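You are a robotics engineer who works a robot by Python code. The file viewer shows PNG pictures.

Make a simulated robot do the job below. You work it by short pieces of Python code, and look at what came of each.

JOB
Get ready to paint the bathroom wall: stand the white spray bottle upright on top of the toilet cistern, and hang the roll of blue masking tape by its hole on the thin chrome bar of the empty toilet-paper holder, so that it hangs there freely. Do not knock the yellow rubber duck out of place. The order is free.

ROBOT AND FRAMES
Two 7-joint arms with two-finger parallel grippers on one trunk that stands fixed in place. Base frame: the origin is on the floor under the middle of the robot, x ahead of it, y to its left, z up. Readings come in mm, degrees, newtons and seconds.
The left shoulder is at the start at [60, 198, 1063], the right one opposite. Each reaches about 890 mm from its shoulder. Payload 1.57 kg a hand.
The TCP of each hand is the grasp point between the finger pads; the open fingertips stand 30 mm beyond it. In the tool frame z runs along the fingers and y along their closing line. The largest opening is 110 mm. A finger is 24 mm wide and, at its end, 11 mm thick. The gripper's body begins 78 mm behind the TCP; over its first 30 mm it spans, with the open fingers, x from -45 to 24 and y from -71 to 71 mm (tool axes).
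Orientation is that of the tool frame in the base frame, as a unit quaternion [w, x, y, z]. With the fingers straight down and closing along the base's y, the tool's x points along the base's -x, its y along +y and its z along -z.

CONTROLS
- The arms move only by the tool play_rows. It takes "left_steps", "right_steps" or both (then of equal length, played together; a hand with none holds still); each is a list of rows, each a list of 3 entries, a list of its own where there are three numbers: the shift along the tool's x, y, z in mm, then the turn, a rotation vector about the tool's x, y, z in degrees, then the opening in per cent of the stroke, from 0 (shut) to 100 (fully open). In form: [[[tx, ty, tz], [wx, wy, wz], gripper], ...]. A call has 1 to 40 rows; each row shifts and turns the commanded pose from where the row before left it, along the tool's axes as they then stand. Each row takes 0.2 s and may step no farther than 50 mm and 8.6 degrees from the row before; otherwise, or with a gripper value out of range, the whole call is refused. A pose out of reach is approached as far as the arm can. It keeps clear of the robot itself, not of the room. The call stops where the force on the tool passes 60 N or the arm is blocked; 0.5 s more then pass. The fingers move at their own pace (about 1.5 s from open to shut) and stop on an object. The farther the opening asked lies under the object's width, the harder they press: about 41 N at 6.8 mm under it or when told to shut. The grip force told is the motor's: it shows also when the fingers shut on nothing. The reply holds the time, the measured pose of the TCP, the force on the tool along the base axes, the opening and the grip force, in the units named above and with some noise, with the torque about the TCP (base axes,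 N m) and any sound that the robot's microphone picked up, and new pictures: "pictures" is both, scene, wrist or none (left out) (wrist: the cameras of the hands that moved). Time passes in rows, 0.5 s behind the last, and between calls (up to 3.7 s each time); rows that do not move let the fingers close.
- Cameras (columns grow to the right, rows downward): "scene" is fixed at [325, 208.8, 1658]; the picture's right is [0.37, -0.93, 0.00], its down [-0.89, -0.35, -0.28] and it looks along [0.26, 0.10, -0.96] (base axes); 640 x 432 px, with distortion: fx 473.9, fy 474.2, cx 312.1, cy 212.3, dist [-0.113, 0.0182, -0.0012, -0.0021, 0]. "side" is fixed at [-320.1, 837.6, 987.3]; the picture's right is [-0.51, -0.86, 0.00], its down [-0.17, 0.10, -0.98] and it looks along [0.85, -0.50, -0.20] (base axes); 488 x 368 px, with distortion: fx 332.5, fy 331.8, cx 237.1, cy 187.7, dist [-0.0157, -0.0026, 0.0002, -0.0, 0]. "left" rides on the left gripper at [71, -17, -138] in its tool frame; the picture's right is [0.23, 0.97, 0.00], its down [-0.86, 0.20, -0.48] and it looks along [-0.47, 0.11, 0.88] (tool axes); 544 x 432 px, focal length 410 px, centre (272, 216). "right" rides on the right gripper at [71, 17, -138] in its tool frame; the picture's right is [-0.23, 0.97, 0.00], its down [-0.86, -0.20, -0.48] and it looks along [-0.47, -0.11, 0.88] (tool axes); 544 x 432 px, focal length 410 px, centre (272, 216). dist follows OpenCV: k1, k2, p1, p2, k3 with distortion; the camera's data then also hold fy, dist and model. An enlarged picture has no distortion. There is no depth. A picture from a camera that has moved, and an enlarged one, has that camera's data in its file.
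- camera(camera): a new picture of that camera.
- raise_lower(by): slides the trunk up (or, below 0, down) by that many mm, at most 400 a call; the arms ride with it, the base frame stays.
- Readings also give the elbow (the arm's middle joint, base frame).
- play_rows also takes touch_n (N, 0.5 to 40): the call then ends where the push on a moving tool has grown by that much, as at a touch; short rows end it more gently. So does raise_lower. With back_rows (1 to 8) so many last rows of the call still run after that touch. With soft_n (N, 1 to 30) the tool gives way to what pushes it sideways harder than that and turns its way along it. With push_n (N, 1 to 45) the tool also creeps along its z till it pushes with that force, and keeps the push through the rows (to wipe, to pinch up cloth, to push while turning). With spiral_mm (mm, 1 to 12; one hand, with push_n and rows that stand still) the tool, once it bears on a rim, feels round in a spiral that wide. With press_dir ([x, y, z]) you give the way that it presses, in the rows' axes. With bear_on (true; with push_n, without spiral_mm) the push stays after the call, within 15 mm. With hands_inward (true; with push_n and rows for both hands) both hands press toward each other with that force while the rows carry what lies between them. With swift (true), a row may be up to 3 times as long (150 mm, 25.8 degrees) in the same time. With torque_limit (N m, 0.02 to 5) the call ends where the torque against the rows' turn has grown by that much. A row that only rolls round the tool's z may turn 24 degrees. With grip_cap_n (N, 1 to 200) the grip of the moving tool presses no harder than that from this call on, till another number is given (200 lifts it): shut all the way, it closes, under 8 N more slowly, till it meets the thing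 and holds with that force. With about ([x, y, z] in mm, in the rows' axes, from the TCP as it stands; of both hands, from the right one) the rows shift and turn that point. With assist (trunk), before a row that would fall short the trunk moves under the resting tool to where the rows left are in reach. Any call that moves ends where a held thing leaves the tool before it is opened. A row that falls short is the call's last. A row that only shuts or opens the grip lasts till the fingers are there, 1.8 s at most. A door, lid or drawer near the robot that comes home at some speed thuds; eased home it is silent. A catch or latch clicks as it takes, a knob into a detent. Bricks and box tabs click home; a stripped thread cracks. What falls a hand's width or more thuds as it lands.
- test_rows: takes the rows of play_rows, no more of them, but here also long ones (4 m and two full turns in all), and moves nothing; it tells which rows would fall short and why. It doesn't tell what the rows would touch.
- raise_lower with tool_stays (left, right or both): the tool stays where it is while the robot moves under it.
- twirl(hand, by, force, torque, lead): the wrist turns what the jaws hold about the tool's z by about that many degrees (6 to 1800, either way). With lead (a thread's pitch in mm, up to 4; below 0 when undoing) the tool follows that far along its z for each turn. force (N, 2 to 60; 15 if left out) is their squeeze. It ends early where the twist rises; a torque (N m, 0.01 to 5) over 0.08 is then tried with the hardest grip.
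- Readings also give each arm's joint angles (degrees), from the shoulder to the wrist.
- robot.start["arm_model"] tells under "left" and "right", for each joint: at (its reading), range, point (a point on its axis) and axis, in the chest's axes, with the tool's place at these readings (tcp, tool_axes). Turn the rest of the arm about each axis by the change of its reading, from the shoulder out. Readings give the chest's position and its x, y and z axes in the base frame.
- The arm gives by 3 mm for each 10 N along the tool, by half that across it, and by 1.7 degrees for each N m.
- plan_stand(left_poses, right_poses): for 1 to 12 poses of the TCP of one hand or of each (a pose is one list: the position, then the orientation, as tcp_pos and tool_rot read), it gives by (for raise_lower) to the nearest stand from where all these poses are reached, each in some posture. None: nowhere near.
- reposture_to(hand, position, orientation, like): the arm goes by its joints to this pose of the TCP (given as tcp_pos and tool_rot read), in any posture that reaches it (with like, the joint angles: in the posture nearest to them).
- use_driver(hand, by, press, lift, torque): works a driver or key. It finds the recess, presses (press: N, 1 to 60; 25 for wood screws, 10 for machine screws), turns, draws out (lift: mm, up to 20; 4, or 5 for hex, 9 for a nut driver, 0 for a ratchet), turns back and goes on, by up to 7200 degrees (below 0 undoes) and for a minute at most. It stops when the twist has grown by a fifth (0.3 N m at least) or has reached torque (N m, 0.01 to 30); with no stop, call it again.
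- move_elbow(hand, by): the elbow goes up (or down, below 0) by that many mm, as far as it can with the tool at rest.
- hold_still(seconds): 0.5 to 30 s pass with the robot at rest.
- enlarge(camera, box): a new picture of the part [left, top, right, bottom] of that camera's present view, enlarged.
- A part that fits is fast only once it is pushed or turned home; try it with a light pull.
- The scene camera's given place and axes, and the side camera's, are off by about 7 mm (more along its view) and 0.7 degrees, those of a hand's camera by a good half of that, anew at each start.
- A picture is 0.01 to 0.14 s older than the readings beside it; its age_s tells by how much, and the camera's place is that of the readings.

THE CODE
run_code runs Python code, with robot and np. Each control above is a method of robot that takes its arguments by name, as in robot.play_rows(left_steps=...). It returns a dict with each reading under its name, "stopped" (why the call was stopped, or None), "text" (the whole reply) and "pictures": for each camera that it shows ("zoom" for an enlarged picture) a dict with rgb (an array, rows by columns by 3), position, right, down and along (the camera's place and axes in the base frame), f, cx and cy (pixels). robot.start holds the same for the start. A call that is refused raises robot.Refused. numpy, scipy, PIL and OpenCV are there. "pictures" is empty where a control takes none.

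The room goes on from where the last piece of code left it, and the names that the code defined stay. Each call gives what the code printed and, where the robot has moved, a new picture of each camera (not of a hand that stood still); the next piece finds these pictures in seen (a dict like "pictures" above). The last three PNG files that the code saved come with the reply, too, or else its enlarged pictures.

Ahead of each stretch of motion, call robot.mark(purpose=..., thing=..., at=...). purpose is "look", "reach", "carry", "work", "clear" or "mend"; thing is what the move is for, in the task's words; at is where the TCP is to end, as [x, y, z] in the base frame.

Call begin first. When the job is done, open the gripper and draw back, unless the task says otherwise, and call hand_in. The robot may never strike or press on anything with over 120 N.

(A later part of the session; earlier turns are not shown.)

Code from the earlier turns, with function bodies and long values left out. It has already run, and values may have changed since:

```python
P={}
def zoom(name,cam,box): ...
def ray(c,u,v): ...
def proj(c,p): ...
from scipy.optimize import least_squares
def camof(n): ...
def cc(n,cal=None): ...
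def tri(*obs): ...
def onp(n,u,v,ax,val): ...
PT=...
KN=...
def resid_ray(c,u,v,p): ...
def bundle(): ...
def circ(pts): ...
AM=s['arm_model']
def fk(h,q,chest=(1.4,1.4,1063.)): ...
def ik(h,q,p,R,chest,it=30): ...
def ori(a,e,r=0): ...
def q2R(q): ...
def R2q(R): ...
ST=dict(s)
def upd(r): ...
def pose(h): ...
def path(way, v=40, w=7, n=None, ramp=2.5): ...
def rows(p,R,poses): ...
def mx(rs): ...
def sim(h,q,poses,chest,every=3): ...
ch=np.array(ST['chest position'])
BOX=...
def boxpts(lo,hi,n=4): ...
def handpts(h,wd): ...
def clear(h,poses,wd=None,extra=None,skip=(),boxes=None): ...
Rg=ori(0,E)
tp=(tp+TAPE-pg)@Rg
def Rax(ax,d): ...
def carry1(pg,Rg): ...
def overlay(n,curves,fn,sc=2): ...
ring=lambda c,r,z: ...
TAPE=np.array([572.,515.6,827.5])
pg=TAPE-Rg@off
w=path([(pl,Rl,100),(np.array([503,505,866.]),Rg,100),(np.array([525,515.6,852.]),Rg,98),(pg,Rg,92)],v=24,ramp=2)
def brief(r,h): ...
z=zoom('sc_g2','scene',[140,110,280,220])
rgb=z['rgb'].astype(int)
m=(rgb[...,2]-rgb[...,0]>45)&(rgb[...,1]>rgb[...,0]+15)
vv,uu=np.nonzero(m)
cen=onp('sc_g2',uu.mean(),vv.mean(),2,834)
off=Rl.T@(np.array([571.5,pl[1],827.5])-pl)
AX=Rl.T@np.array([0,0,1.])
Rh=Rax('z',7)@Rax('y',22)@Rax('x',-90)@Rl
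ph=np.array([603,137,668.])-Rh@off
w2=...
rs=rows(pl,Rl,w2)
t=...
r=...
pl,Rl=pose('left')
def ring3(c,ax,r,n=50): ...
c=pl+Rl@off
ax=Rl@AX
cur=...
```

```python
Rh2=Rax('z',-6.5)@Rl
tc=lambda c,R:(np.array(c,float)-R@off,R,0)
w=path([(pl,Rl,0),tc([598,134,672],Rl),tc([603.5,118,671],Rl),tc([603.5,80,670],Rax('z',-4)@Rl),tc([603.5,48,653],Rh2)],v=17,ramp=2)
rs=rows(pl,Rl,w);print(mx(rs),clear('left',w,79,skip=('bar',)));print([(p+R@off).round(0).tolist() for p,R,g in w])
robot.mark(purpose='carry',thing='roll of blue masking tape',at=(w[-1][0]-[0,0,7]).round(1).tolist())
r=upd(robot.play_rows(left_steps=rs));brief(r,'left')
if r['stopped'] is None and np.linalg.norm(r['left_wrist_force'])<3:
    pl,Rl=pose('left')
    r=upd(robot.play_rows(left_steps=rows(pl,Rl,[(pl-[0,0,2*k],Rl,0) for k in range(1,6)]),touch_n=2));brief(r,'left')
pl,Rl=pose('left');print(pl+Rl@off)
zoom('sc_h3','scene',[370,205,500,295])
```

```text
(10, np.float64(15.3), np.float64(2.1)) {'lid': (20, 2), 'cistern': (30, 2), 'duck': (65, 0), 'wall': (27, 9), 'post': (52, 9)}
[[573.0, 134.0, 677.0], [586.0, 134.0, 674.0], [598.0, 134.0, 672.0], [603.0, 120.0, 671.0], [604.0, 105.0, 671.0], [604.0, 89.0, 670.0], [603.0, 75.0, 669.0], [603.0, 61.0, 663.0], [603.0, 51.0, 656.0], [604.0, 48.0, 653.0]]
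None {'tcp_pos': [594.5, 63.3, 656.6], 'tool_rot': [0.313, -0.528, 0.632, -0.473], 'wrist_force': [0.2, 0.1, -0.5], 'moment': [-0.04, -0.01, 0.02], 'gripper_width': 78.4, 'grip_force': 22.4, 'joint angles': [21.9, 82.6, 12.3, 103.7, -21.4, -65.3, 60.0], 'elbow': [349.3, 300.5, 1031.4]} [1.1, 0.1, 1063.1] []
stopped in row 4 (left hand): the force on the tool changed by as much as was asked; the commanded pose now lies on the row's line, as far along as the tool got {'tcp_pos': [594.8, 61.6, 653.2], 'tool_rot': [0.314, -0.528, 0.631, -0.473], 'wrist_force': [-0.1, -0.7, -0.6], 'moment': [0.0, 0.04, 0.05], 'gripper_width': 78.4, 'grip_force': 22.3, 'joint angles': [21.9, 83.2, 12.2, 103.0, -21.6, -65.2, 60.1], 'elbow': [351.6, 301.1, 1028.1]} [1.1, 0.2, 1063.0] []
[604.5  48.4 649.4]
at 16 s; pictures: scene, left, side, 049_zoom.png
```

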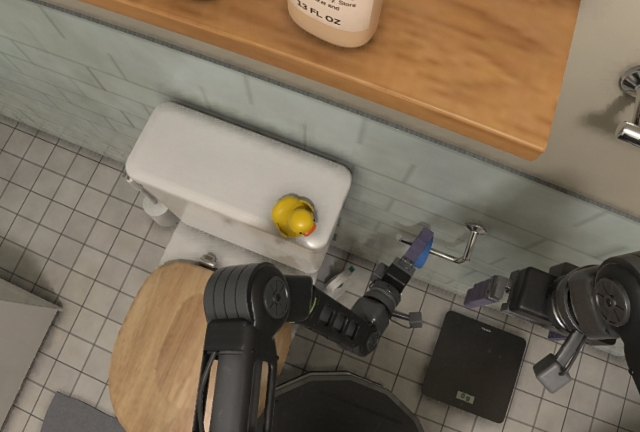

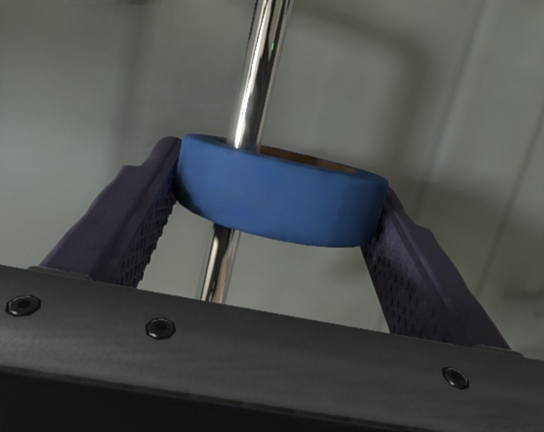

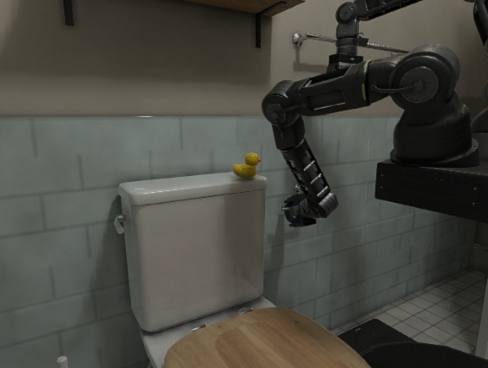

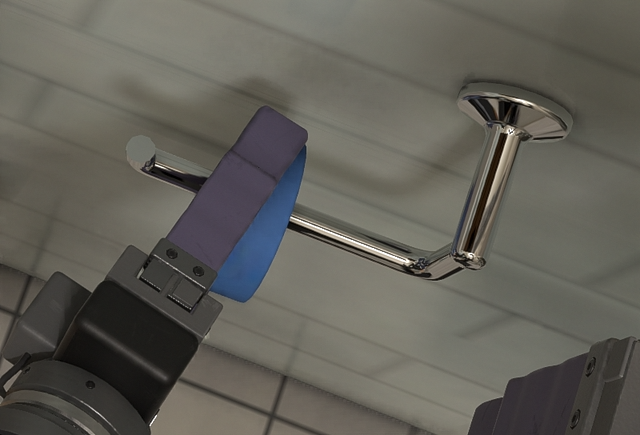

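```python
print('base',tri(('sc_fl1',150,287),('sd_base',292,301)),tri(('sc_fl1',70,287),('sd_base',213,310)))
# collar circle from three views
obs=[('r_b2',268,205),('r_b2',277,178),('r_b2',297,163),('r_b2',275,233),('l_b',239,225),('l_b',248,203),('l_b',268,191),('l_b',305,261),('l_b',292,271),('sc_b2',345,222),('sc_b2',332,248),('sc_b2',305,260),('sc_b2',278,178),('sc_b2',267,193)]
f=lambda x:[np.linalg.norm(onp(n,u,v,2,x[2])[:2]-x[:2])-x[3] for n,u,v in obs]
sol=least_squares(f,[521,190,215,18]);print('collar',sol.x,sol.fun)
h=np.array([58.3,-30.8,0]);h/=np.linalg.norm(h);nrm=np.array([-h[1],h[0],0])
def onplane(n,u,v,p0,nn):
    o,d=ray(cc(n),u,v);return o+d*((p0-o)@nn)/(d@nn)
C0=np.array([*sol.x[:2],0])
for nm,(u,v,o_) in dict(trig=(253,318,-6),headfrontlow=(265,335,-11),headside=(290,240,-11),backtop=(338,92,-10),lab1=(207,48,-20),lab2=(140,255,-20),lab3=(238,50,-20)).items():
    p=onplane('r_b2',u,v,C0+nrm*o_,nrm);print(nm,round((p-C0)@h),round(p[2]))
pl,Rl=pose('left');pr,Rr_=pose('right')
pl2=pl-[0,0,4]
wl=[(pl2,Rl,0),(pl2,Rl,92)]+path([(pl2,Rl,92),(pl2-Rl[:,2]*70,Rl,92),(np.array([445,190,715.]),ori(-24,24,-96),92),(np.array([410,370,790.]),ori(-28,30,-90),92),(np.array([395,520,925.]),ori(-18,35,-80),92)],v=38,ramp=3)
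Rb=ori(15,38);plook=np.array([455,125,310.]);DZ=330
wr=path([(pr,Rr_,100),(np.array([480,-20,850.]),ori(0,62),85),(plook+[0,0,DZ],Rb,65)],n=len(wl)-6,ramp=3)
wr=[(pr,Rr_,100)]*6+wr
rl,rr=rows(pl,Rl,wl),rows(pr,Rr_,wr);print(mx(rl),mx(rr))
print(clear('left',wl,skip=('bar',)),clear('right',wr))
dn=lambda w:[(w[-1][0]-[0,0,d],w[-1][1],w[-1][2]) for d in np.linspace(0,DZ,12)]
print('descent',clear('left',dn(wl)),clear('right',dn(wr)))
print(robot.test_rows(left_steps=rl,right_steps=rr)['text'])
Q=sim('right',ST['right_joint angles'],wr,ch,5)
_=sim('right',Q[-1],[(np.array([521,190,200.]),ori(10,32),0)],ch-[0,0,DZ],1)
print(robot.test_rows(left_steps=rl+[[[0,0,0],[0,0,0],92]],right_steps=rows(pr,Rr_,wr+[(np.array([521,190,190.+DZ]),ori(8,30),60)]))['text'])
print(robot.plan_stand(right_poses=[[521,190,195]+R2q(ori(8,30)),plook.tolist()+R2q(Rb)])['text'])
```

```text
base (array([223. ,  33.7, 355.6]), array([85.7, 85.7])) (array([216.7, 138.2, 377.7]), array([54.9, 54.9]))
collar [527.6 186.4 218.   17.3] [ 0.4  1.2  0.2 -0.8 -0.4 -0.6  0.   0.5  1.8 -0.3 -0.1  0.1 -0.5 -1.6]
trig 43 207
headfrontlow 44 255
headside 12 243
backtop -39 234
lab1 -42 14
lab2 45 14
lab3 -44 83
(22, np.float64(39.1), np.float64(2.7)) (22, np.float64(39.4), np.float64(5.0))
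{'lid': (3, 10), 'cistern': (14, 10), 'duck': (7, 13), 'wall': (21, 1), 'post': (52, 1)} {'cistern': (67, 21)}
descent {'lid': (31, 6), 'cistern': (38, 11), 'seat': (49, 11)} {'cistern': (67, 6), 'toilet': (61, 11), 'seat': (69, 9)}
left hand would fall short: row 18, 19, 20, 21 (row 18: the arm would meet the other arm; short by 26.0 mm and 1.0 degrees; another posture of the arm reaches the last pose; with assist the robot looks for a place from which the rows are in reach)
0 [ 460.3  -31.9 1061.9] [-45.  22. -18.  93. -11.  76.  32.] elb [ 173. -200. 1352.] wr [ 461.  -32. 1305.] 
5 [ 460.3  -31.9 1061.9] [-45.  22. -18.  93. -11.  76.  32.] elb [ 173. -200. 1352.] wr [ 461.  -32. 1305.] 
10 [476.6 -27.3 931.7] [-50.  24. -23. 118. -28.  37.  48.] elb [ 172. -184. 1352.] wr [ 403.  -27. 1163.] 
15 [476.8   9.4 767.9] [-86.  78. -52. 128. -29. -19.  88.] elb [ 112.   71. 1209.] wr [328.   2. 960.] 
20 [456.2 119.9 644.4] [-108.  117.  -43.  108.    6.  -22.   92.] elb [  4. 100. 998.] wr [272.  72. 795.] 
21 [455. 125. 640.] [-108.  118.  -43.  107.    8.  -22.   90.] elb [  2.  99. 993.] wr [270.  75. 790.] 
0 [521. 190. 200.] [-50. 118. -14.  59.  56. -45. -18.] elb [231.  42. 634.] wr [318. 154. 329.] 
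left hand would fall short: row 18, 19, 20, 21, 22 (row 18: the arm would meet the other arm; short by 26.0 mm and 1.0 degrees; another posture of the arm reaches the last pose; with assist the robot looks for a place from which the rows are in reach)
right hand would fall short: row 23 (row 23: joint 2 at its end (1 is at the shoulder); short by 9.0 mm and 1.0 degrees; the last pose is in reach with the trunk moved by -50.0 mm; with assist the robot looks for a place from which the rows are in reach)
by: None
at 16 s; pictures: scene, side
```

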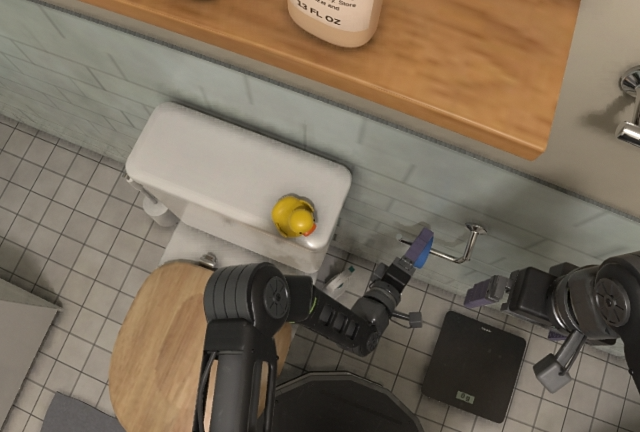

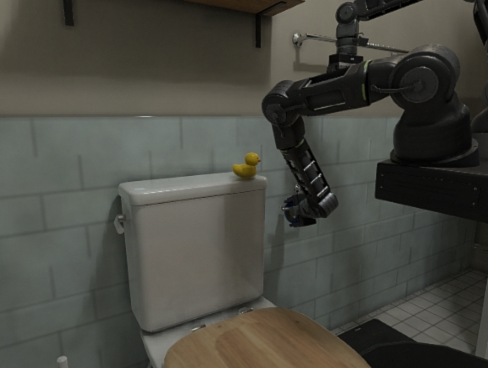

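```python
NECK=np.array([527.6,186.4,200.])
for hnd in('right','left'):
    for a in (-10,0,10,20,35):
        print(hnd,a,[(e,robot.plan_stand(**{hnd+'_poses':[NECK.tolist()+R2q(ori(a,e))]}).get('by')) for e in(20,30,40,50,60,75,90)])
zoom('sd_ch','side',[360,130,488,226]);zoom('sd_base2','side',[340,290,488,368]);zoom('sc_base','scene',[220,340,440,432])
```

```text
right -10 [(20, None), (30, -400.0), (40, None), (50, None), (60, None), (75, -400.0), (90, None)]
right 0 [(20, -400.0), (30, None), (40, None), (50, None), (60, None), (75, -400.0), (90, None)]
right 10 [(20, -400.0), (30, None), (40, None), (50, None), (60, None), (75, -400.0), (90, None)]
right 20 [(20, None), (30, None), (40, None), (50, None), (60, None), (75, None), (90, None)]
right 35 [(20, None), (30, -300.0), (40, -300.0), (50, None), (60, None), (75, -500.0), (90, None)]
left -10 [(20, -400.0), (30, -300.0), (40, -300.0), (50, -300.0), (60, -300.0), (75, -300.0), (90, -400.0)]
left 0 [(20, -400.0), (30, -300.0), (40, -300.0), (50, -300.0), (60, -300.0), (75, -300.0), (90, -400.0)]
left 10 [(20, -400.0), (30, -300.0), (40, -300.0), (50, -300.0), (60, -300.0), (75, -300.0), (90, -400.0)]
left 20 [(20, -400.0), (30, -400.0), (40, -300.0), (50, -300.0), (60, -300.0), (75, -400.0), (90, -400.0)]
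left 35 [(20, -400.0), (30, -400.0), (40, -400.0), (50, -300.0), (60, -300.0), (75, -400.0), (90, -400.0)]
at 16 s; pictures: scene, side, 125_zoom.png, 126_zoom.png, 127_zoom.png
```

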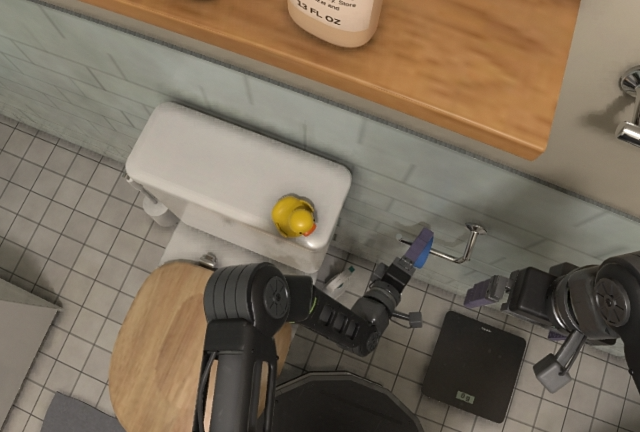

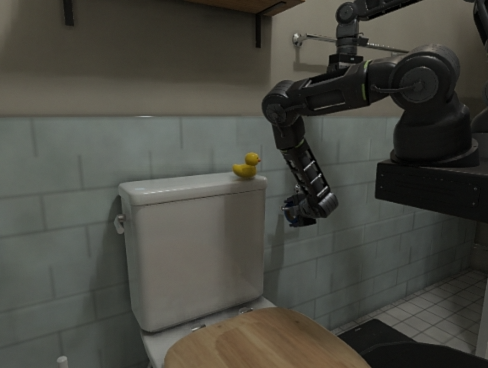

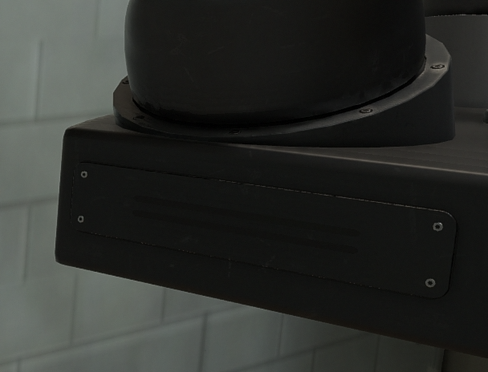

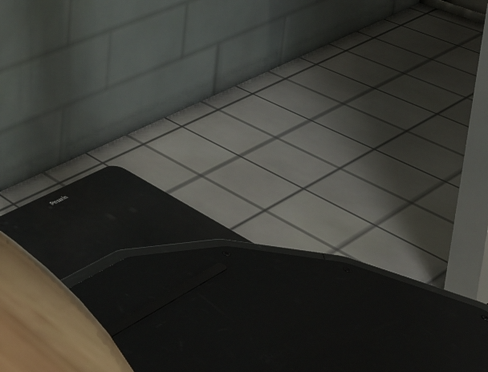

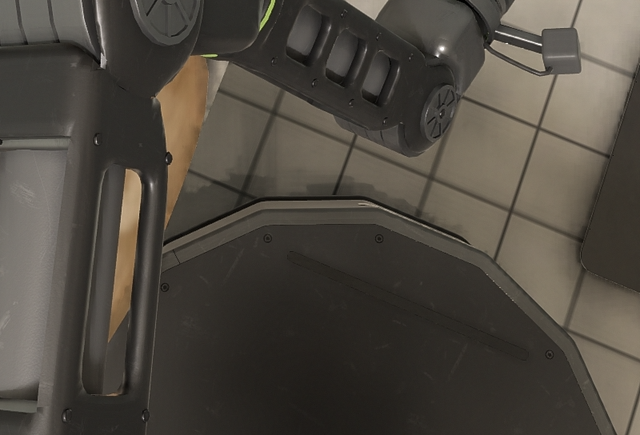

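```python
print('base',tri(('sc_base',565,332),('sd_base2',227,240)),tri(('sc_base',549,354),('sd_base2',225,253)))
seat=np.array([onp('scene0',u,v,2,460)[:2] for u,v in [(270,297),(284,308),(291,330),(285,365),(270,400),(250,430)]]);print(seat)
def seg(a,b,n=10): return a+(b-a)*np.linspace(0,1,n)[:,None]
def dbox(W,lo,hi): return np.linalg.norm(np.maximum(0,np.maximum(np.array(lo)-W,W-np.array(hi))),axis=1)
def dbase(W): return np.hypot(np.maximum(0,np.hypot(W[:,0],W[:,1])-302),np.maximum(0,W[:,2]-ZB))
ZB=tri(('sc_base',549,354),('sd_base2',225,253))[0][2]
def armclear(hnd,q,chest,wd=60):
    t,M,pts,_=fk(hnd,q,chest)
    A=np.r_[seg(pts[1],pts[3]),seg(pts[3],pts[4],3),seg(pts[4],pts[5])];H=handpts(hnd,wd)@M.T+t
    o={k:min(dbox(A,*b).min()-48,dbox(H,*b).min()) for k,b in BOX.items()}
    o['base']=min(dbase(A).min()-48,dbase(H).min())
    return o
rng=np.random.default_rng(0)
def best(hnd,p,R,d,n=25):
    res=[];rg=np.array(AM[hnd]['range']);c=ch-[0,0,d]
    for i in range(n):
        sd_=[rng.uniform(-90,90),90,rng.uniform(-40,40),70,rng.uniform(-150,150),rng.choice([-50,50]),0]
        q,e=ik(hnd,sd_,p,R,c,60)
        if e<1e-3:
            o=armclear(hnd,q,c);k=min(o,key=o.get);m=np.minimum(q-rg[:,0],rg[:,1]-q).min();res.append((round(o[k]),k,round(m),q.round(0).tolist(),fk(hnd,q,c)[2][3].round(0).tolist()))
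    return sorted(res,key=lambda x:-(x[0]+min(x[2],8)))
for hnd in('right','left'):
    for a,e in((0,25),(10,25),(10,35),(20,35),(20,50)):
        for d in(330,400):
            b=best(hnd,NECK,ori(a,e),d,12);print(hnd,a,e,d,b[0] if b else None)
```

```text
base (array([ 241.8, -161. ,  248.2]), array([9.4, 9.4])) (array([ 224.4, -146.8,  248.8]), array([0.4, 0.4]))
[[396.8 335.1]
 [384.7 292.1]
 [341.2 255.5]
 [257.9 237.2]
 [168.3 239.3]
 [ 86.3 256.7]]
right 0 25 330 None
right 0 25 400 (4, 'toilet', 8, [-48.0, 110.0, -5.0, 65.0, 60.0, -60.0, -24.0], [247.0, 42.0, 601.0])
right 10 25 330 None
right 10 25 400 (7, 'toilet', 11, [-47.0, 107.0, -7.0, 73.0, 46.0, -58.0, -16.0], [259.0, 36.0, 616.0])
right 10 35 330 (7, 'toilet', 3, [-45.0, 115.0, -10.0, 60.0, 52.0, -44.0, -22.0], [253.0, 28.0, 643.0])
right 10 35 400 (7, 'toilet', 15, [-21.0, 103.0, 17.0, 77.0, -149.0, 62.0, 138.0], [330.0, -55.0, 606.0])
right 20 35 330 (3, 'toilet', 7, [-28.0, 111.0, 2.0, 67.0, 24.0, -49.0, -28.0], [303.0, -27.0, 641.0])
right 20 35 400 (3, 'toilet', 11, [-1.0, 107.0, 30.0, 82.0, 10.0, -61.0, -60.0], [346.0, -136.0, 560.0])
right 20 50 330 (5, 'toilet', 13, [-37.0, 105.0, -7.0, 67.0, 46.0, -27.0, -33.0], [292.0, 2.0, 684.0])
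right 20 50 400 (5, 'toilet', 20, [-58.0, 98.0, -26.0, 81.0, 35.0, -16.0, 3.0], [232.0, 60.0, 679.0])
left 0 25 330 (4, 'toilet', 6, [-19.0, 112.0, -34.0, 93.0, 19.0, -75.0, 21.0], [327.0, 85.0, 623.0])
left 0 25 400 (4, 'toilet', 7, [-34.0, 107.0, -39.0, 108.0, 23.0, -74.0, 33.0], [310.0, 27.0, 599.0])
left 10 25 330 (7, 'toilet', 8, [-18.0, 109.0, -27.0, 92.0, 29.0, -73.0, 15.0], [332.0, 88.0, 634.0])
left 10 25 400 (7, 'toilet', 12, [-34.0, 104.0, -33.0, 107.0, 33.0, -69.0, 27.0], [314.0, 27.0, 617.0])
left 10 35 330 (7, 'toilet', 15, [-5.0, 96.0, -18.0, 97.0, 16.0, -66.0, 1.0], [362.0, 160.0, 675.0])
left 10 35 400 (7, 'toilet', 14, [-9.0, 84.0, -17.0, 111.0, 17.0, -67.0, 1.0], [368.0, 162.0, 674.0])
left 20 35 330 (3, 'toilet', 12, [2.0, 95.0, -8.0, 94.0, 24.0, -69.0, -9.0], [363.0, 191.0, 668.0])
left 20 35 400 (4, 'toilet', 19, [-41.0, 99.0, -35.0, 108.0, 39.0, -48.0, 30.0], [299.0, 1.0, 653.0])
left 20 50 330 (5, 'toilet', 28, [-14.0, 90.0, -21.0, 98.0, 30.0, -42.0, 5.0], [362.0, 128.0, 723.0])
left 20 50 400 (5, 'toilet', 32, [-3.0, 74.0, -8.0, 110.0, 31.0, -49.0, -14.0], [366.0, 207.0, 714.0])
at 16 s; pictures: none, as the robot has not moved
```

```python
pl,Rl=pose('left');pl2=pl-[0,0,4]
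pend=pl2-Rl[:,2]*100
wl=[(pl-[0,0,2],Rl,0),(pl2,Rl,0),(pl2,Rl,90)]+path([(pl2,Rl,90),(pend,Rl,90)],v=28,ramp=2)
rs=rows(pl,Rl,wl);print(mx(rs))
robot.mark(purpose='clear',thing='roll of blue masking tape',at=pend.round(1).tolist())
r=upd(robot.play_rows(left_steps=rs));brief(r,'left')
BOX['tape']=([560,30,600],[646,68,688]);BOX['toilet']=([-60,242,340],[670,655,435]);BOX['pedestal']=([-60,275,0],[670,655,340])
q0=np.array(ST['left_joint angles']);ch=np.array(ST['chest position'])
Rb=ori(13,36);plook=np.array([458,143,282.])
for seed in([-10,92,-20,105,18,-66,5],[0,90,-12,105,15,-66,0]):
    q,e=ik('left',seed,plook+[0,0,DZ],Rb,ch,100)
    print(q.round(0),e,fk('left',q,ch)[2][[3,5]])
    ps=[(*fk('left',q0+(q-q0)*t,ch)[:2],90) for t in np.linspace(0,1,11)]
    print(clear('left',ps),[p.round(0).tolist() for p,R,g in ps[::2]])
    os_=[armclear('left',q,ch-[0,0,d],99) for d in np.linspace(0,DZ,12)];print({k:round(min(o[k] for o in os_)) for k in os_[0]})
```

```text
(9, np.float64(25.0), np.float64(0.0))
None {'tcp_pos': [503.9, 88.6, 685.1], 'tool_rot': [0.314, -0.528, 0.633, -0.471], 'wrist_force': [0.1, -0.2, -0.2], 'moment': [0.02, -0.01, -0.01], 'gripper_width': 98.5, 'grip_force': 0.1, 'joint angles': [33.9, 78.2, 13.5, 123.1, -28.2, -75.0, 50.8], 'elbow': [320.2, 361.9, 1032.9]} [0.8, 0.3, 1063.4] []
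[-17.  86. -12. 120.  28. -75.   4.] 2.4427549072646387e-05 [[ 358.2  114.9 1078.7]
 [ 266.4   98.8  754.8]]
{'cistern': (38, 10), 'bar': (57, 1), 'tape': (22, 2)} [[503.0, 89.0, 686.0], [481.0, 78.0, 647.0], [462.0, 82.0, 618.0], [450.0, 97.0, 601.0], [449.0, 119.0, 598.0], [458.0, 143.0, 612.0]]
{'lid': 114, 'cistern': 38, 'duck': 144, 'wall': 167, 'shelf': 248, 'toilet': 30, 'seat': 37, 'rail': 266, 'bracket': 287, 'bar': 106, 'post': 144, 'tape': 61, 'pedestal': 63, 'base': 33}
[ -8.  85.  -7. 120.  25. -79.  -4.] 2.0508700373683434e-05 [[ 367.4  159.5 1070.5]
 [ 266.4   98.8  754.8]]
{'cistern': (38, 10), 'bar': (56, 2), 'tape': (19, 2)} [[503.0, 89.0, 686.0], [488.0, 84.0, 654.0], [473.0, 89.0, 628.0], [462.0, 102.0, 612.0], [457.0, 121.0, 606.0], [458.0, 143.0, 612.0]]
{'lid': 92, 'cistern': 38, 'duck': 105, 'wall': 167, 'shelf': 251, 'toilet': 30, 'seat': 37, 'rail': 280, 'bracket': 281, 'bar': 106, 'post': 144, 'tape': 61, 'pedestal': 63, 'base': 33}
at 19 s; pictures: scene, left, side
```

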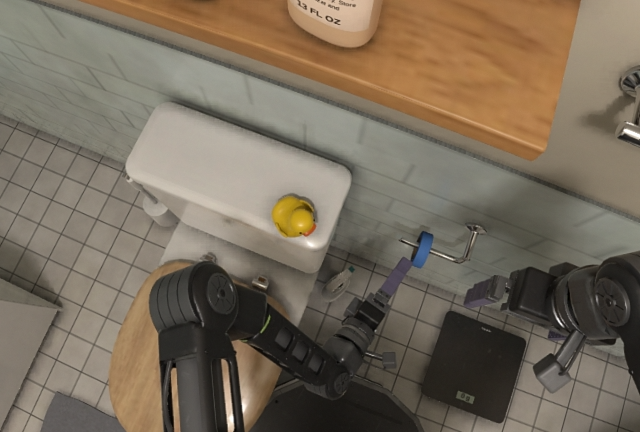

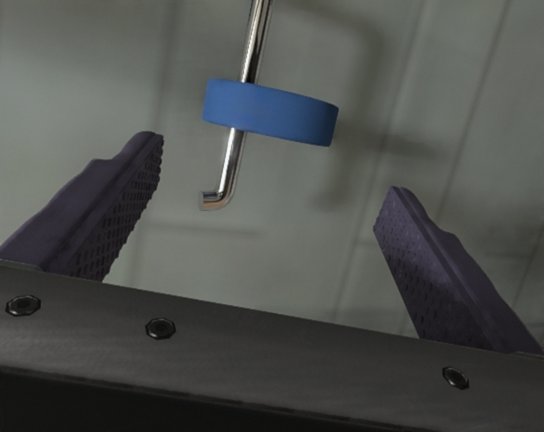

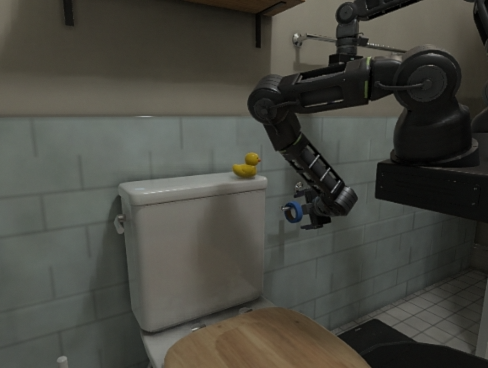

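```python
Rb=ori(12,38);plook=np.array([460,143,285.])
q,e=ik('left',[-12,86,-10,120,25,-73,0],plook+[0,0,DZ],Rb,ch,100);print(q.round(0),e,fk('left',q,ch)[2][[3,5]])
robot.mark(purpose='reach',thing='white spray bottle',at=plook.tolist())
r=upd(robot.reposture_to(hand='left',position=(plook+[0,0,DZ]).tolist(),orientation=R2q(Rb),like=q.tolist()));brief(r,'left')
qn=np.array(ST['left_joint angles']);ch=np.array(ST['chest position'])
os_=[armclear('left',qn,ch-[0,0,d],99) for d in np.linspace(0,DZ,12)];mc={k:round(min(o[k] for o in os_)) for k in os_[0]};print(mc)
os_=[armclear('right',ST['right_joint angles'],ch-[0,0,d],110) for d in np.linspace(30,DZ,12)];print({k:round(min(o[k] for o in os_)) for k in os_[0]})
if r['stopped'] is None and min(mc.values())>20:
    r=upd(robot.raise_lower(by=-DZ));brief(r,'left')
```

```text
[-13.  83. -10. 121.  25. -74.  -0.] 2.791384372252912e-06 [[ 363.4  139.5 1087.1]
 [ 272.7  103.2  764.6]]
None {'tcp_pos': [459.9, 141.7, 615.3], 'tool_rot': [0.434, -0.095, 0.895, 0.042], 'wrist_force': [-0.3, -0.8, -0.5], 'moment': [0.04, 0.02, 0.03], 'gripper_width': 98.5, 'grip_force': 0.0, 'joint angles': [-13.5, 82.9, -10.4, 121.7, 25.4, -74.3, 0.5], 'elbow': [361.0, 136.5, 1088.4]} [1.1, -0.8, 1063.5] []
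{'lid': 106, 'cistern': 39, 'duck': 125, 'wall': 167, 'shelf': 236, 'toilet': 33, 'seat': 39, 'rail': 264, 'bracket': 277, 'bar': 103, 'post': 139, 'tape': 59, 'pedestal': 66, 'base': 42}
{'lid': 198, 'cistern': 211, 'duck': 228, 'wall': 163, 'shelf': 95, 'toilet': 339, 'seat': 307, 'rail': 98, 'bracket': 199, 'bar': 127, 'post': 111, 'tape': 90, 'pedestal': 435, 'base': 437}
None {'tcp_pos': [458.5, 142.4, 285.6], 'tool_rot': [0.434, -0.095, 0.895, 0.048], 'wrist_force': [-0.1, 0.4, 0.2], 'moment': [0.04, -0.02, -0.04], 'gripper_width': 98.5, 'grip_force': 0.0, 'joint angles': [-13.3, 82.8, -10.1, 121.6, 26.0, -74.1, -0.3], 'elbow': [360.3, 138.8, 757.8]} [1.2, -1.0, 733.3] []
at 25 s; pictures: scene, right, left, side
```

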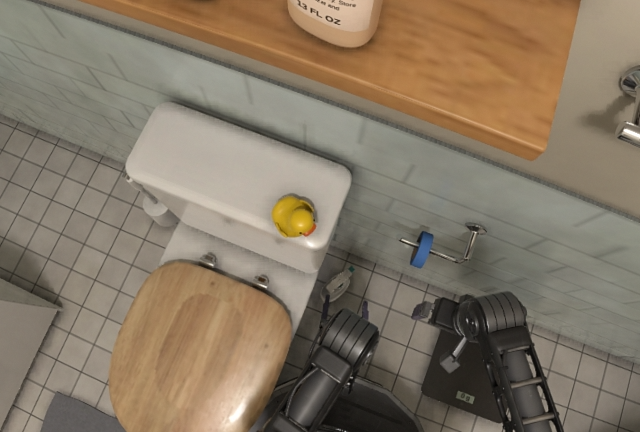

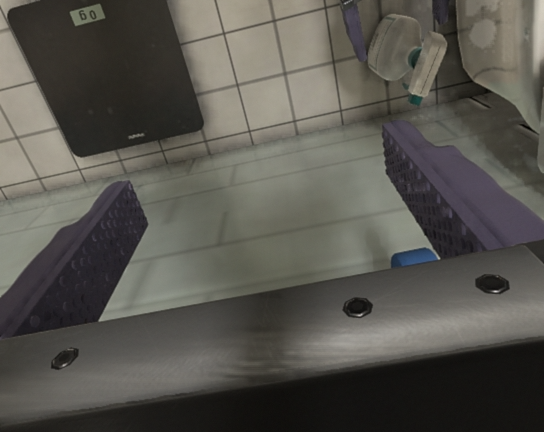

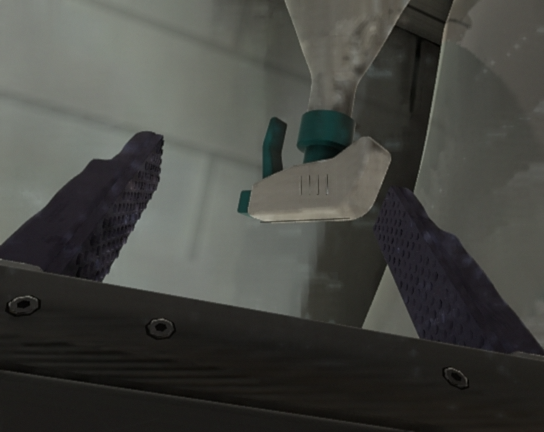

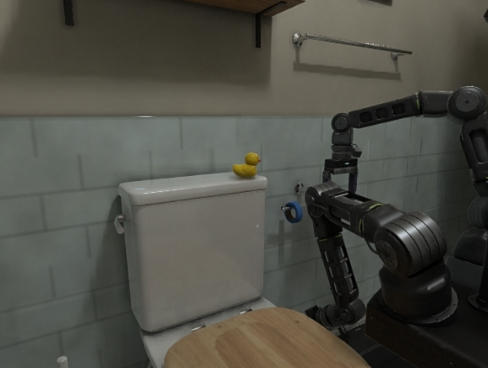

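```python
P['l_3']=seen['left'];P['r_3']=seen['right']
zoom('l_b3','left',[165,0,475,246]);zoom('r_b3','right',[330,0,480,119]);zoom('sc_b3','scene',[300,255,410,330])
```

```text
at 25 s; pictures: 134_zoom.png, 135_zoom.png, 136_zoom.png
```

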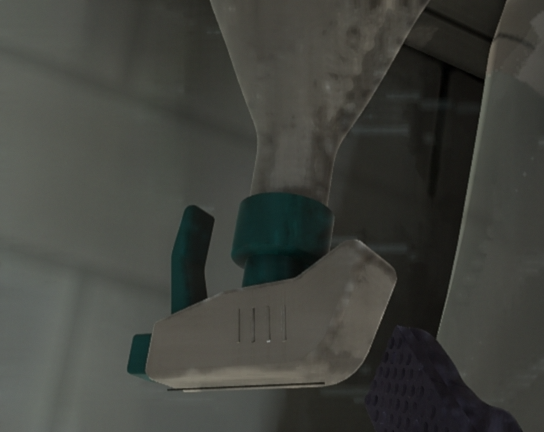

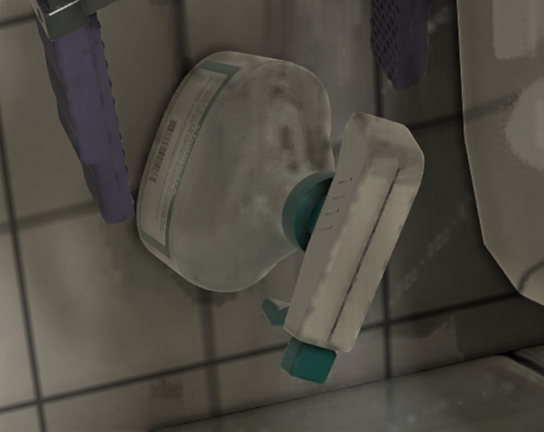

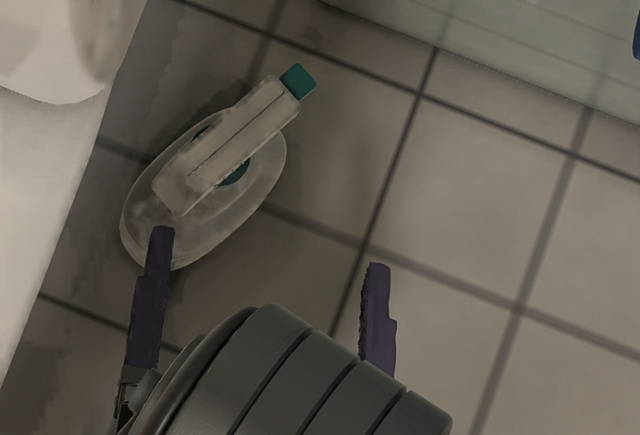

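```python
pl,Rl=pose('left');wd=ST['left_gripper_width']/2
PT['seamb']+=[('r_b3',398,168),('sc_b3',189,175),('l_b3',325,383)]
PT['seamf']+=[('r_b3',326,343),('sc_b3',285,90),('l_b3',167,390)]
PT['rib1']=[('r_b3',352,178),('l_b3',286,340)]
PT['rib4']=[('r_b3',331,227),('l_b3',240,342)]
PT['trigtip']=[('r_b3',268,303),('l_b3',199,211)]
PT['tip']+=[('l_2',253,98)]
PT['ftipR']=[('sc_b3',379,264),('r_b3',122,220),('l_3',152,181)]
KN+=[('sc_b3',379,264,pl+Rl@[-11,-wd-5.5,29]),('sc_b3',163,227,pl+Rl@[-11,wd+5.5,29]),('l_3',163,135,pl+Rl@[11.5,-wd,29]),('l_3',391,186,pl+Rl@[11.5,wd,29]),('l_3',373,227,pl+Rl@[-11.5,wd,29])]
del PT['ftipR']
bundle()
obs+=[('r_b3',282,217),('r_b3',292,189),('r_b3',318,173),('r_b3',291,242),('sc_b3',250,163),('sc_b3',236,182),('sc_b3',199,130)]
sol=least_squares(f,[521,190,215,18]);print('collar',sol.x)
sb,sf=tri(*PT['seamb'])[0],tri(*PT['seamf'])[0];h=sf-sb;h[2]=0;h/=np.linalg.norm(h);nrm=np.array([-h[1],h[0],0]);print(np.degrees(np.arctan2(h[1],h[0])))
C0=np.array([*sol.x[:2],0]);vd=C0-cc('l_b3')['position'];vd[2]=0;vd/=np.linalg.norm(vd);lat=np.array([-vd[1],vd[0],0])
for nm,a,b in [('collar top',(231,253),(326,266)),('collar bot',(240,205),(334,215)),('neck',(252,185),(331,195)),('neck low',(257,135),(338,147)),('cone',(235,70),(375,90)),('cone2',(210,0),(413,27))]:
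    pa,pb=onplane('l_b3',*a,C0,vd),onplane('l_b3',*b,C0,vd);print(nm,round((pa-C0)@lat,1),round((pb-C0)@lat,1),pa[2].round(1),pb[2].round(1))
for nm,(u,v,o_) in dict(tail_low=(338,243,-10),tail2=(358,240,-10),tail3=(395,272,10),under=(297,277,-11),front_low=(153,322,-11),front_top=(147,378,-11)).items():
    p=onplane('l_b3',u,v,C0+nrm*o_,nrm);print(nm,round((p-C0)@h),round(p[2]))
print('toilet edge',[onp('l_b3',u,v,1,249).round(0) for u,v in[(440,325),(463,220),(480,120),(491,42)]],[onp('r_b3',u,v,1,249).round(0) for u,v in[(458,10),(467,150),(484,243),(520,293)]])
```

```text
scene [1.26, -4.23, 0.16, -0.59, 0.51, -0.31]
side [2.44, 0.69, -3.68, -0.3, 0.08, 0.38]
left [1.51, -2.04, 1.7, -0.06, 0.1, 0.07]
right [3.72, 0.04, -2.65, -0.27, 0.25, 0.05]
grid [639.89, 83.94, -0.2, 100.07] rms 0.44937752443513523
tape [567.4 453.5 838.9] [0.2 0.2] sd [1.9 1.6 2. ]
tip [603.1 108.5 678.7] [0.2 0.1 0.3] sd [1.5 1.  1.5]
postend [600.5 -32.9 718.1] [0.2 0.1 0.2] sd [1.5 1.2 2. ]
postbase [660.5 -32.6 718. ] [0.9 0.3 0.7] sd [1.7 1.4 2. ]
bend [603.8 -29.5 666.5] [0.4 0.  0.4] sd [1.5 1.2 2.1]
nozzle [574.2 165.  264.3] [0.1 0.5 0.5] sd [1.6 1.1 4.6]
seamb [506.2 200.4 268.1] [0.5 0.4 0.6 0.6 0.5 0.1] sd [1.  0.9 1.4]
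seamf [564.4 169.6 271.3] [1.1 0.3 1.5 0.4 0.5 0.3] sd [1.1 0.9 1.4]
eye [491.5 286.6 875.9] [0. 0.] sd [1.5 1.3 1.6]
logo [ 588.5 -351.1   25.6] [0.2 0.2] sd [ 6.5 11.9 37.7]
disp [ 350.6 -346.9   36.6] [0.4 0.4] sd [ 2.   9.  28.4]
hinge1 [414.6 374.2 458.5] [0.6 0.6] sd [ 2.2  1.5 10.4]
hinge2 [416.1 523.3 451.7] [0.4 0.4] sd [ 2.6  3.4 12.4]
knot [373.4 484.4 462.6] [0.6 0.6] sd [ 2.3  3.2 13.7]
rib1 [507.8 186.7 257.7] [0.5 0.5] sd [1.7 1.4 1.6]
rib4 [524.  178.2 257.7] [0.2 0.2] sd [1.7 1.2 1.6]
trigtip [561.7 167.5 202.4] [0.6 0.6] sd [1.8 1.3 1.9]
collar [527.6 188.6 216.6  17.3]
-27.8850673316153
collar top -16.4 15.8 225.6 225.4
collar bot -16.2 15.9 208.0 207.0
neck -13.3 13.9 200.1 199.9
neck low -14.5 13.8 181.3 182.0
cone -26.2 23.6 157.4 158.7
cone2 -39.9 33.6 130.5 132.5
tail_low -29 227
tail2 -35 227
tail3 -38 230
under -16 237
front_low 44 249
front_top 41 270
toilet edge [array([518., 249., 235.]), array([513., 249., 197.]), array([510., 249., 160.]), array([509., 249., 129.])] [array([464., 249., 204.]), array([516., 249., 211.]), array([551., 249., 228.]), array([565., 249., 262.])]
at 25 s; pictures: none, as the robot has not moved
```

```python
print('toilet foot',tri(('r_b3',484,243),('r_b',482,230)),tri(('r_b3',520,293),('r_b',517,276)))
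def bottlepts():
    o=[];A=np.linspace(0,6.283,28)
    for z in np.arange(0,227,4.):
        t=np.clip((181-z)*.015,0,1);a,b=(16.5,16.5) if z>206 else (13.7+t*39,13.7+t*16)
        o+=[C0+h*a*np.cos(k)+nrm*b*np.sin(k)+[0,0,z] for k in A]
    for u in np.arange(-42,59,4.):
        for z in np.linspace(np.interp(u,[-42,-29,-16,44],[228,226,236,248]),271,6): o+=[C0+h*u+nrm*v+[0,0,z] for v in(-11,0,11)]
    o+=[C0+h*u+nrm*v+[0,0,z] for u in(32,43) for v in(-5,5) for z in np.linspace(202,248,8)]
    return np.array(o)
BP=bottlepts()
def bclear(p,R,g):
    Lc=(BP-p)@R;o=g*.55
    return round(min(dbox(Lc,[-12,o,-78],[12,o+14,30]).min(),dbox(Lc,[-12,-o-14,-78],[12,-o,30]).min(),dbox(Lc,[-45,-55,-135],[26,55,-78]).min(),dbox(Lc,[50,-40,-160],[92,5,-120]).min()),1)
pl,Rl=pose('left');ch=np.array(ST['chest position'])
for a,e in((2,20),(2,23),(4,25)):
    Rn=ori(a,e);pn=C0+[0,0,190.5]+Rn[:,2]*8
    w=path([(pl,Rl,90),(pn-Rn[:,2]*72+[0,-5,3],ori(a+1,e+5),72),(pn-Rn[:,2]*35,ori(a,e+1),64),(pn,Rn,58)],v=22,ramp=2)
    rs=rows(pl,Rl,w);print(a,e,pn,mx(rs),[bclear(*x) for x in w])
    Q=sim('left',ST['left_joint angles'],w,ch,3);os_=[armclear('left',q,ch,x[2]*1.1) for q,x in zip(Q,w)];print({k:round(min(o[k] for o in os_)) for k in('base','toilet','seat','pedestal')})
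    print(robot.test_rows(left_steps=rs)['text'])
```

```text
toilet foot (array([610.7, 341.9,  -4.3]), array([1.4, 1.4])) (array([636.7, 353.5,  16.1]), array([0.6, 0.6]))
2 20 [535.1 188.8 187.8] (10, np.float64(22.3), np.float64(4.3)) [np.float64(6.1), np.float64(8.6), np.float64(7.3), np.float64(4.3), np.float64(11.7), np.float64(14.8), np.float64(13.4), np.float64(13.2), np.float64(12.6), np.float64(9.0)]
0 [458.5 145.7 280. ] [-13.  85. -11. 121.  24. -75.   1.] elb [364. 137. 749.] wr [269. 107. 427.] 
3 [463.2 174.4 229.9] [-25. 107. -27. 109.  25. -81.  22.] elb [325.  55. 656.] wr [249. 158. 344.] 
6 [498.7 187.4 201.1] [-23. 118. -34.  94.  28. -81.  25.] elb [305.  59. 602.] wr [272. 179. 289.] 
9 [535.1 188.8 187.8] [-18. 118. -35.  85.  25. -77.  21.] elb [313.  84. 594.] wr [307. 181. 271.] 
{'base': -1, 'toilet': 18, 'seat': 53, 'pedestal': 36}
every row is in reach
2 23 [535.  188.8 187.4] (9, np.float64(23.6), np.float64(4.1)) [np.float64(6.1), np.float64(7.2), np.float64(6.8), np.float64(6.1), np.float64(12.6), np.float64(11.6), np.float64(11.1), np.float64(10.1), np.float64(5.9)]
0 [458.6 146.3 279.6] [-13.  85. -11. 121.  24. -75.   1.] elb [364. 138. 749.] wr [269. 108. 427.] 
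3 [465.7 177.8 226.7] [-21. 105. -27. 109.  21. -81.  18.] elb [338.  78. 662.] wr [255. 164. 346.] 
6 [514.8 188.3 195.6] [-19. 114. -33.  92.  23. -78.  21.] elb [321.  81. 613.] wr [292. 181. 292.] 
8 [535.  188.8 187.4] [-17. 115. -34.  87.  23. -75.  20.] elb [320.  87. 606.] wr [311. 181. 282.] 
{'base': 0, 'toilet': 15, 'seat': 44, 'pedestal': 36}
every row is in reach
4 25 [534.8 189.1 187.1] (9, np.float64(23.3), np.float64(3.3)) [np.float64(6.2), np.float64(8.0), np.float64(7.1), np.float64(5.5), np.float64(11.5), np.float64(10.2), np.float64(9.8), np.float64(7.9), np.float64(3.3)]
0 [458.6 146.  279.8] [-13.  84. -11. 121.  24. -75.   1.] elb [364. 138. 750.] wr [270. 107. 428.] 
3 [466.8 176.1 227.9] [-12.  99. -21. 109.  16. -81.   9.] elb [356. 125. 675.] wr [260. 156. 354.] 
6 [515.3 188.1 195.9] [-12. 108. -27.  93.  18. -78.  13.] elb [341. 115. 629.] wr [296. 173. 300.] 
8 [534.8 189.1 187.1] [-10. 109. -28.  88.  17. -75.  12.] elb [339. 120. 622.] wr [315. 174. 290.] 
{'base': 1, 'toilet': 18, 'seat': 39, 'pedestal': 37}
every row is in reach
at 25 s; pictures: scene, side
```

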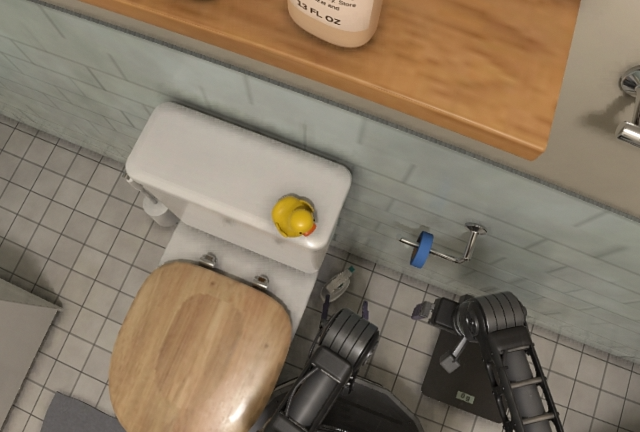

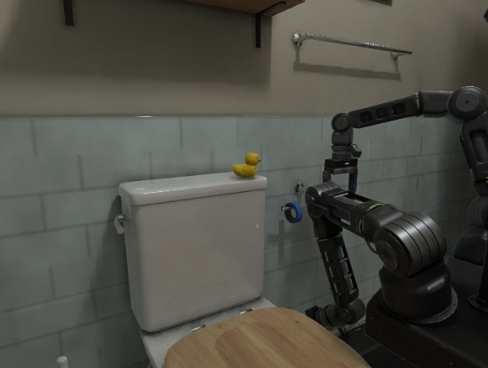

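```python
def handpts(h_,wd):
    o=wd/2;cy=-19 if h_=='left' else 19
    cyl=np.array([[46*np.cos(a),46*np.sin(a),z] for a in np.linspace(0,6.28,16) for z in np.linspace(-140,-260,7)])
    return np.r_[boxpts([-12,o,-78],[12,o+14,30]),boxpts([-12,-o-14,-78],[12,-o,30]),boxpts([-45,-max(52,o+16),-135],[26,max(52,o+16),-78]),cyl,boxpts([55,cy-20,-168],[98,cy+20,-128])]
Rn=ori(2,23);pn=C0+[0,0,190.5]+Rn[:,2]*10
w=path([(pl,Rl,90),(np.array([464,166,274.]),ori(8,37),88),(np.array([503,184,222.]),ori(4,31),80),(pn,Rn,68)],v=20,ramp=2)
rs=rows(pl,Rl,w);print(pn,mx(rs),[float(bclear(*x)) for x in w],[float(bclear(pn,Rn,g)) for g in(50,40,33,30,27)])
Q=sim('left',ST['left_joint angles'],w,ch,2);os_=[armclear('left',q,ch,x[2]*1.1) for q,x in zip(Q,w)]
for k in('base','toilet','seat','pedestal'): print(k,[round(o[k]) for o in os_])
print(robot.test_rows(left_steps=rs)['text'])
```

```text
[536.8 188.9 186.6] (10, np.float64(19.5), np.float64(3.0)) [7.7, 7.8, 5.1, 6.7, 8.5, 9.5, 9.2, 8.6, 5.3, 4.7] [4.7, 4.7, 2.9, 1.2, 0.2]
0 [459.  147.2 284. ] [-13.  83. -11. 122.  24. -74.   0.] elb [364. 140. 756.] wr [272. 109. 434.] 
2 [467.2 169.7 268.6] [-10.  86. -16. 119.  15. -76.   3.] elb [367. 150. 737.] wr [273. 145. 413.] 
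4 [487.9 180.1 240.3] [ -8.  92. -19. 111.  11. -76.   4.] elb [366. 155. 701.] wr [286. 162. 374.] 
6 [511.6 185.8 212.2] [ -5.  99. -21. 100.   9. -77.   4.] elb [359. 158. 662.] wr [300. 173. 331.] 
8 [533.5 188.7 189.7] [ -2. 106. -23.  88.   8. -78.   4.] elb [348. 162. 623.] wr [311. 180. 288.] 
9 [536.8 188.9 186.6] [ -1. 107. -23.  86.   8. -78.   4.] elb [345. 163. 616.] wr [313. 181. 282.] 
base [40, 37, 31, 24, 21, 33, 45, 30, 22, 20]
toilet [38, 23, 13, 8, 7, 8, 21, 18, 17, 17]
seat [48, 41, 42, 33, 27, 23, 20, 17, 17, 16]
pedestal [60, 48, 40, 36, 33, 31, 31, 32, 33, 34]
every row is in reach
at 25 s; pictures: scene, side
```

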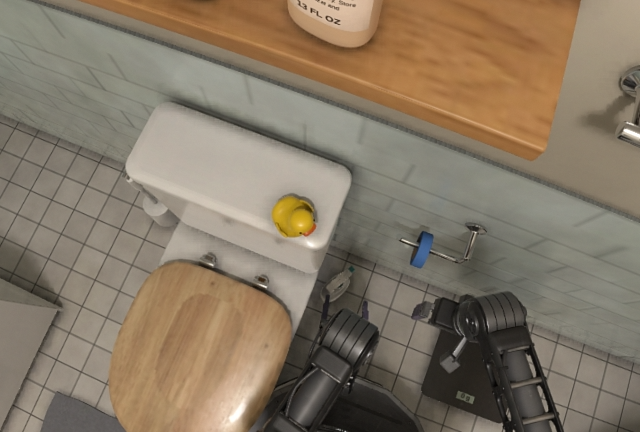

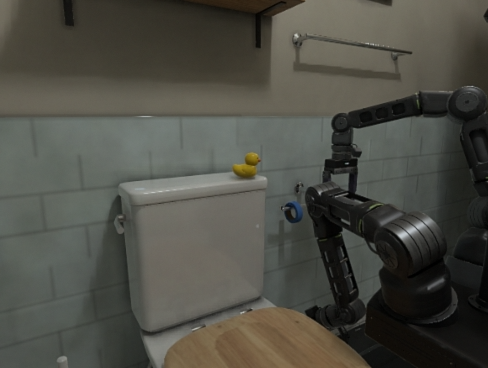

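```python
Rn=ori(5,24);pn=C0+[0,0,190.]+Rn[:,2]*3
w=path([(pl,Rl,90),(np.array([460,164,276.]),ori(10,38),90),(np.array([497,183,224.]),ori(7,32),84),(pn,Rn,68)],v=18,ramp=2)
rs=rows(pl,Rl,w);print(pn,mx(rs),[float(bclear(*x)) for x in w])
Q=sim('left',ST['left_joint angles'],w,ch,0);os_=[armclear('left',q,ch,x[2]*1.1) for q,x in zip(Q,w)]
mc={k:round(min(o[k] for o in os_)) for k in('base','toilet','seat','pedestal')};print(mc)
t=robot.test_rows(left_steps=rs)['text'];print(t)
if t.startswith('every row') and min(mc.values())>6 and min(bclear(*x) for x in w)>5:
    robot.mark(purpose='reach',thing='white spray bottle',at=pn.round(1).tolist())
    r=upd(robot.play_rows(left_steps=rs));brief(r,'left')
    zoom('r_b4','right',[330,0,480,119]);zoom('sc_b4','scene',[300,255,410,330])
```

```text
[530.3 188.8 188.8] (10, np.float64(19.5), np.float64(2.9)) [8.5, 11.4, 11.3, 9.1, 10.5, 11.2, 10.0, 8.6, 10.7, 9.0]
{'base': 15, 'toilet': 9, 'seat': 24, 'pedestal': 29}
every row is in reach
None {'tcp_pos': [531.3, 189.1, 188.8], 'tool_rot': [0.544, -0.035, 0.838, 0.02], 'wrist_force': [-0.2, 0.7, -0.3], 'moment': [0.02, 0.0, -0.05], 'gripper_width': 76.6, 'grip_force': 0.1, 'joint angles': [-4.8, 106.9, -23.6, 88.7, 13.3, -78.1, 6.6], 'elbow': [344.9, 145.2, 621.3]} [1.8, -0.2, 733.1] []
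at 28 s; pictures: scene, left, side, 145_zoom.png, 146_zoom.png
```

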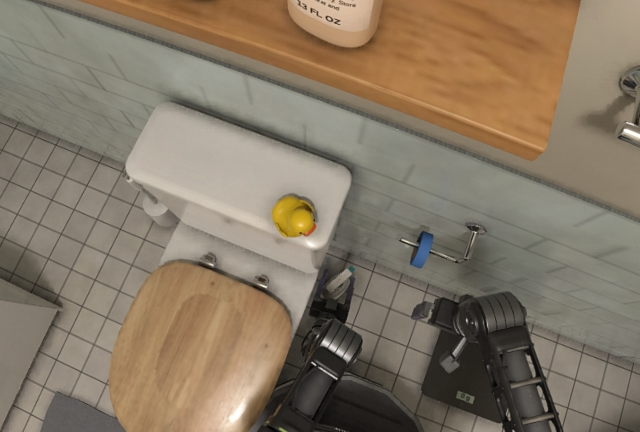

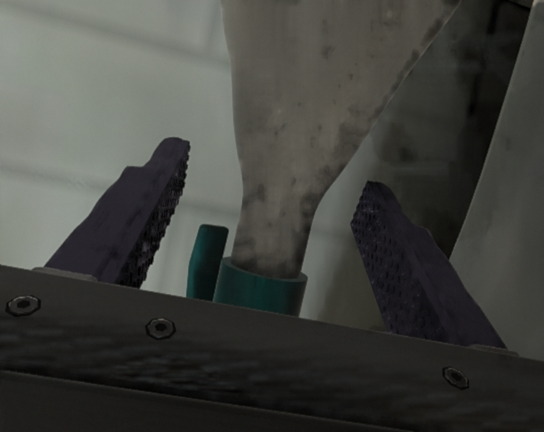

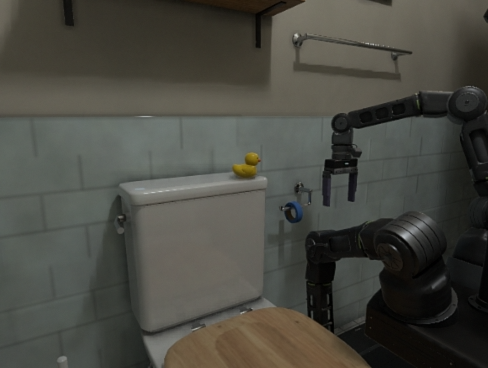

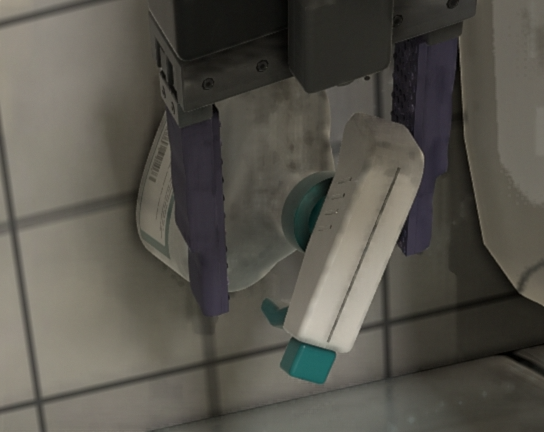

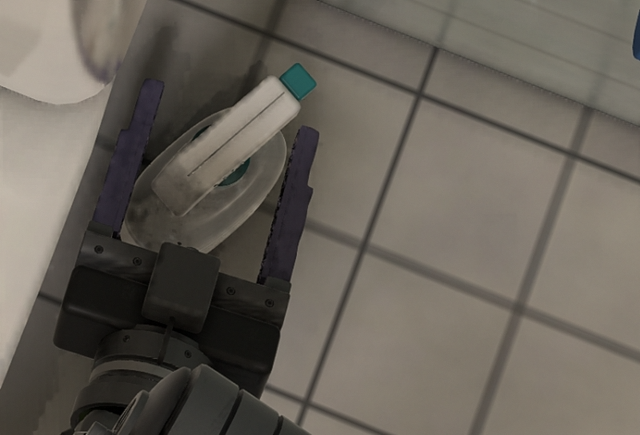

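```python
P['l_4']=seen['left'];pl,Rl=pose('left')
vd=C0-cc('l_4')['position'];vd[2]=0;vd/=np.linalg.norm(vd)
ms=[]
for nm,a,b in [('collar bot',(222,261),(307,279)),('neck',(235,240),(310,245)),('neck low',(243,190),(318,206))]:
    pa,pb=onplane('l_4',*a,C0,vd),onplane('l_4',*b,C0,vd);m=(pa+pb)/2;ms.append(m);print(nm,m,np.linalg.norm(pa-pb).round(1),Rl.T@(m-pl))
dy=(Rl.T@(ms[1]-pl))[1]
if abs(dy)<2.5 and abs(ms[0][2]-207)<3:
    r=upd(robot.play_rows(left_steps=[[[0,0,0],[0,0,0],0]],grip_cap_n=40));brief(r,'left')
    zoom('r_b5','right',[330,0,480,119]);zoom('sc_b5','scene',[300,255,410,330])
```

```text
collar bot [527.2 190.6 207.1] 32.2 [-15.1   1.7 -11. ]
neck [527.1 191.3 196.4] 27.7 [-5.3  2.5 -6.8]
neck low [527.2 190.7 179.8] 28.1 [9.9 1.9 0.1]
None {'tcp_pos': [531.2, 189.2, 188.8], 'tool_rot': [0.546, -0.035, 0.837, 0.02], 'wrist_force': [-1.6, -0.7, -0.3], 'mean force': [-0.35, 0.18, 0.1], 'moment': [-0.09, 0.03, -0.02], 'gripper_width': 30.9, 'grip_force': 41.4, 'joint angles': [-4.8, 107.0, -23.6, 88.7, 13.3, -78.2, 6.6], 'elbow': [344.9, 145.2, 621.3]} [1.7, -0.2, 733.1] []
at 29 s; pictures: scene, left, side, 149_zoom.png, 150_zoom.png
```

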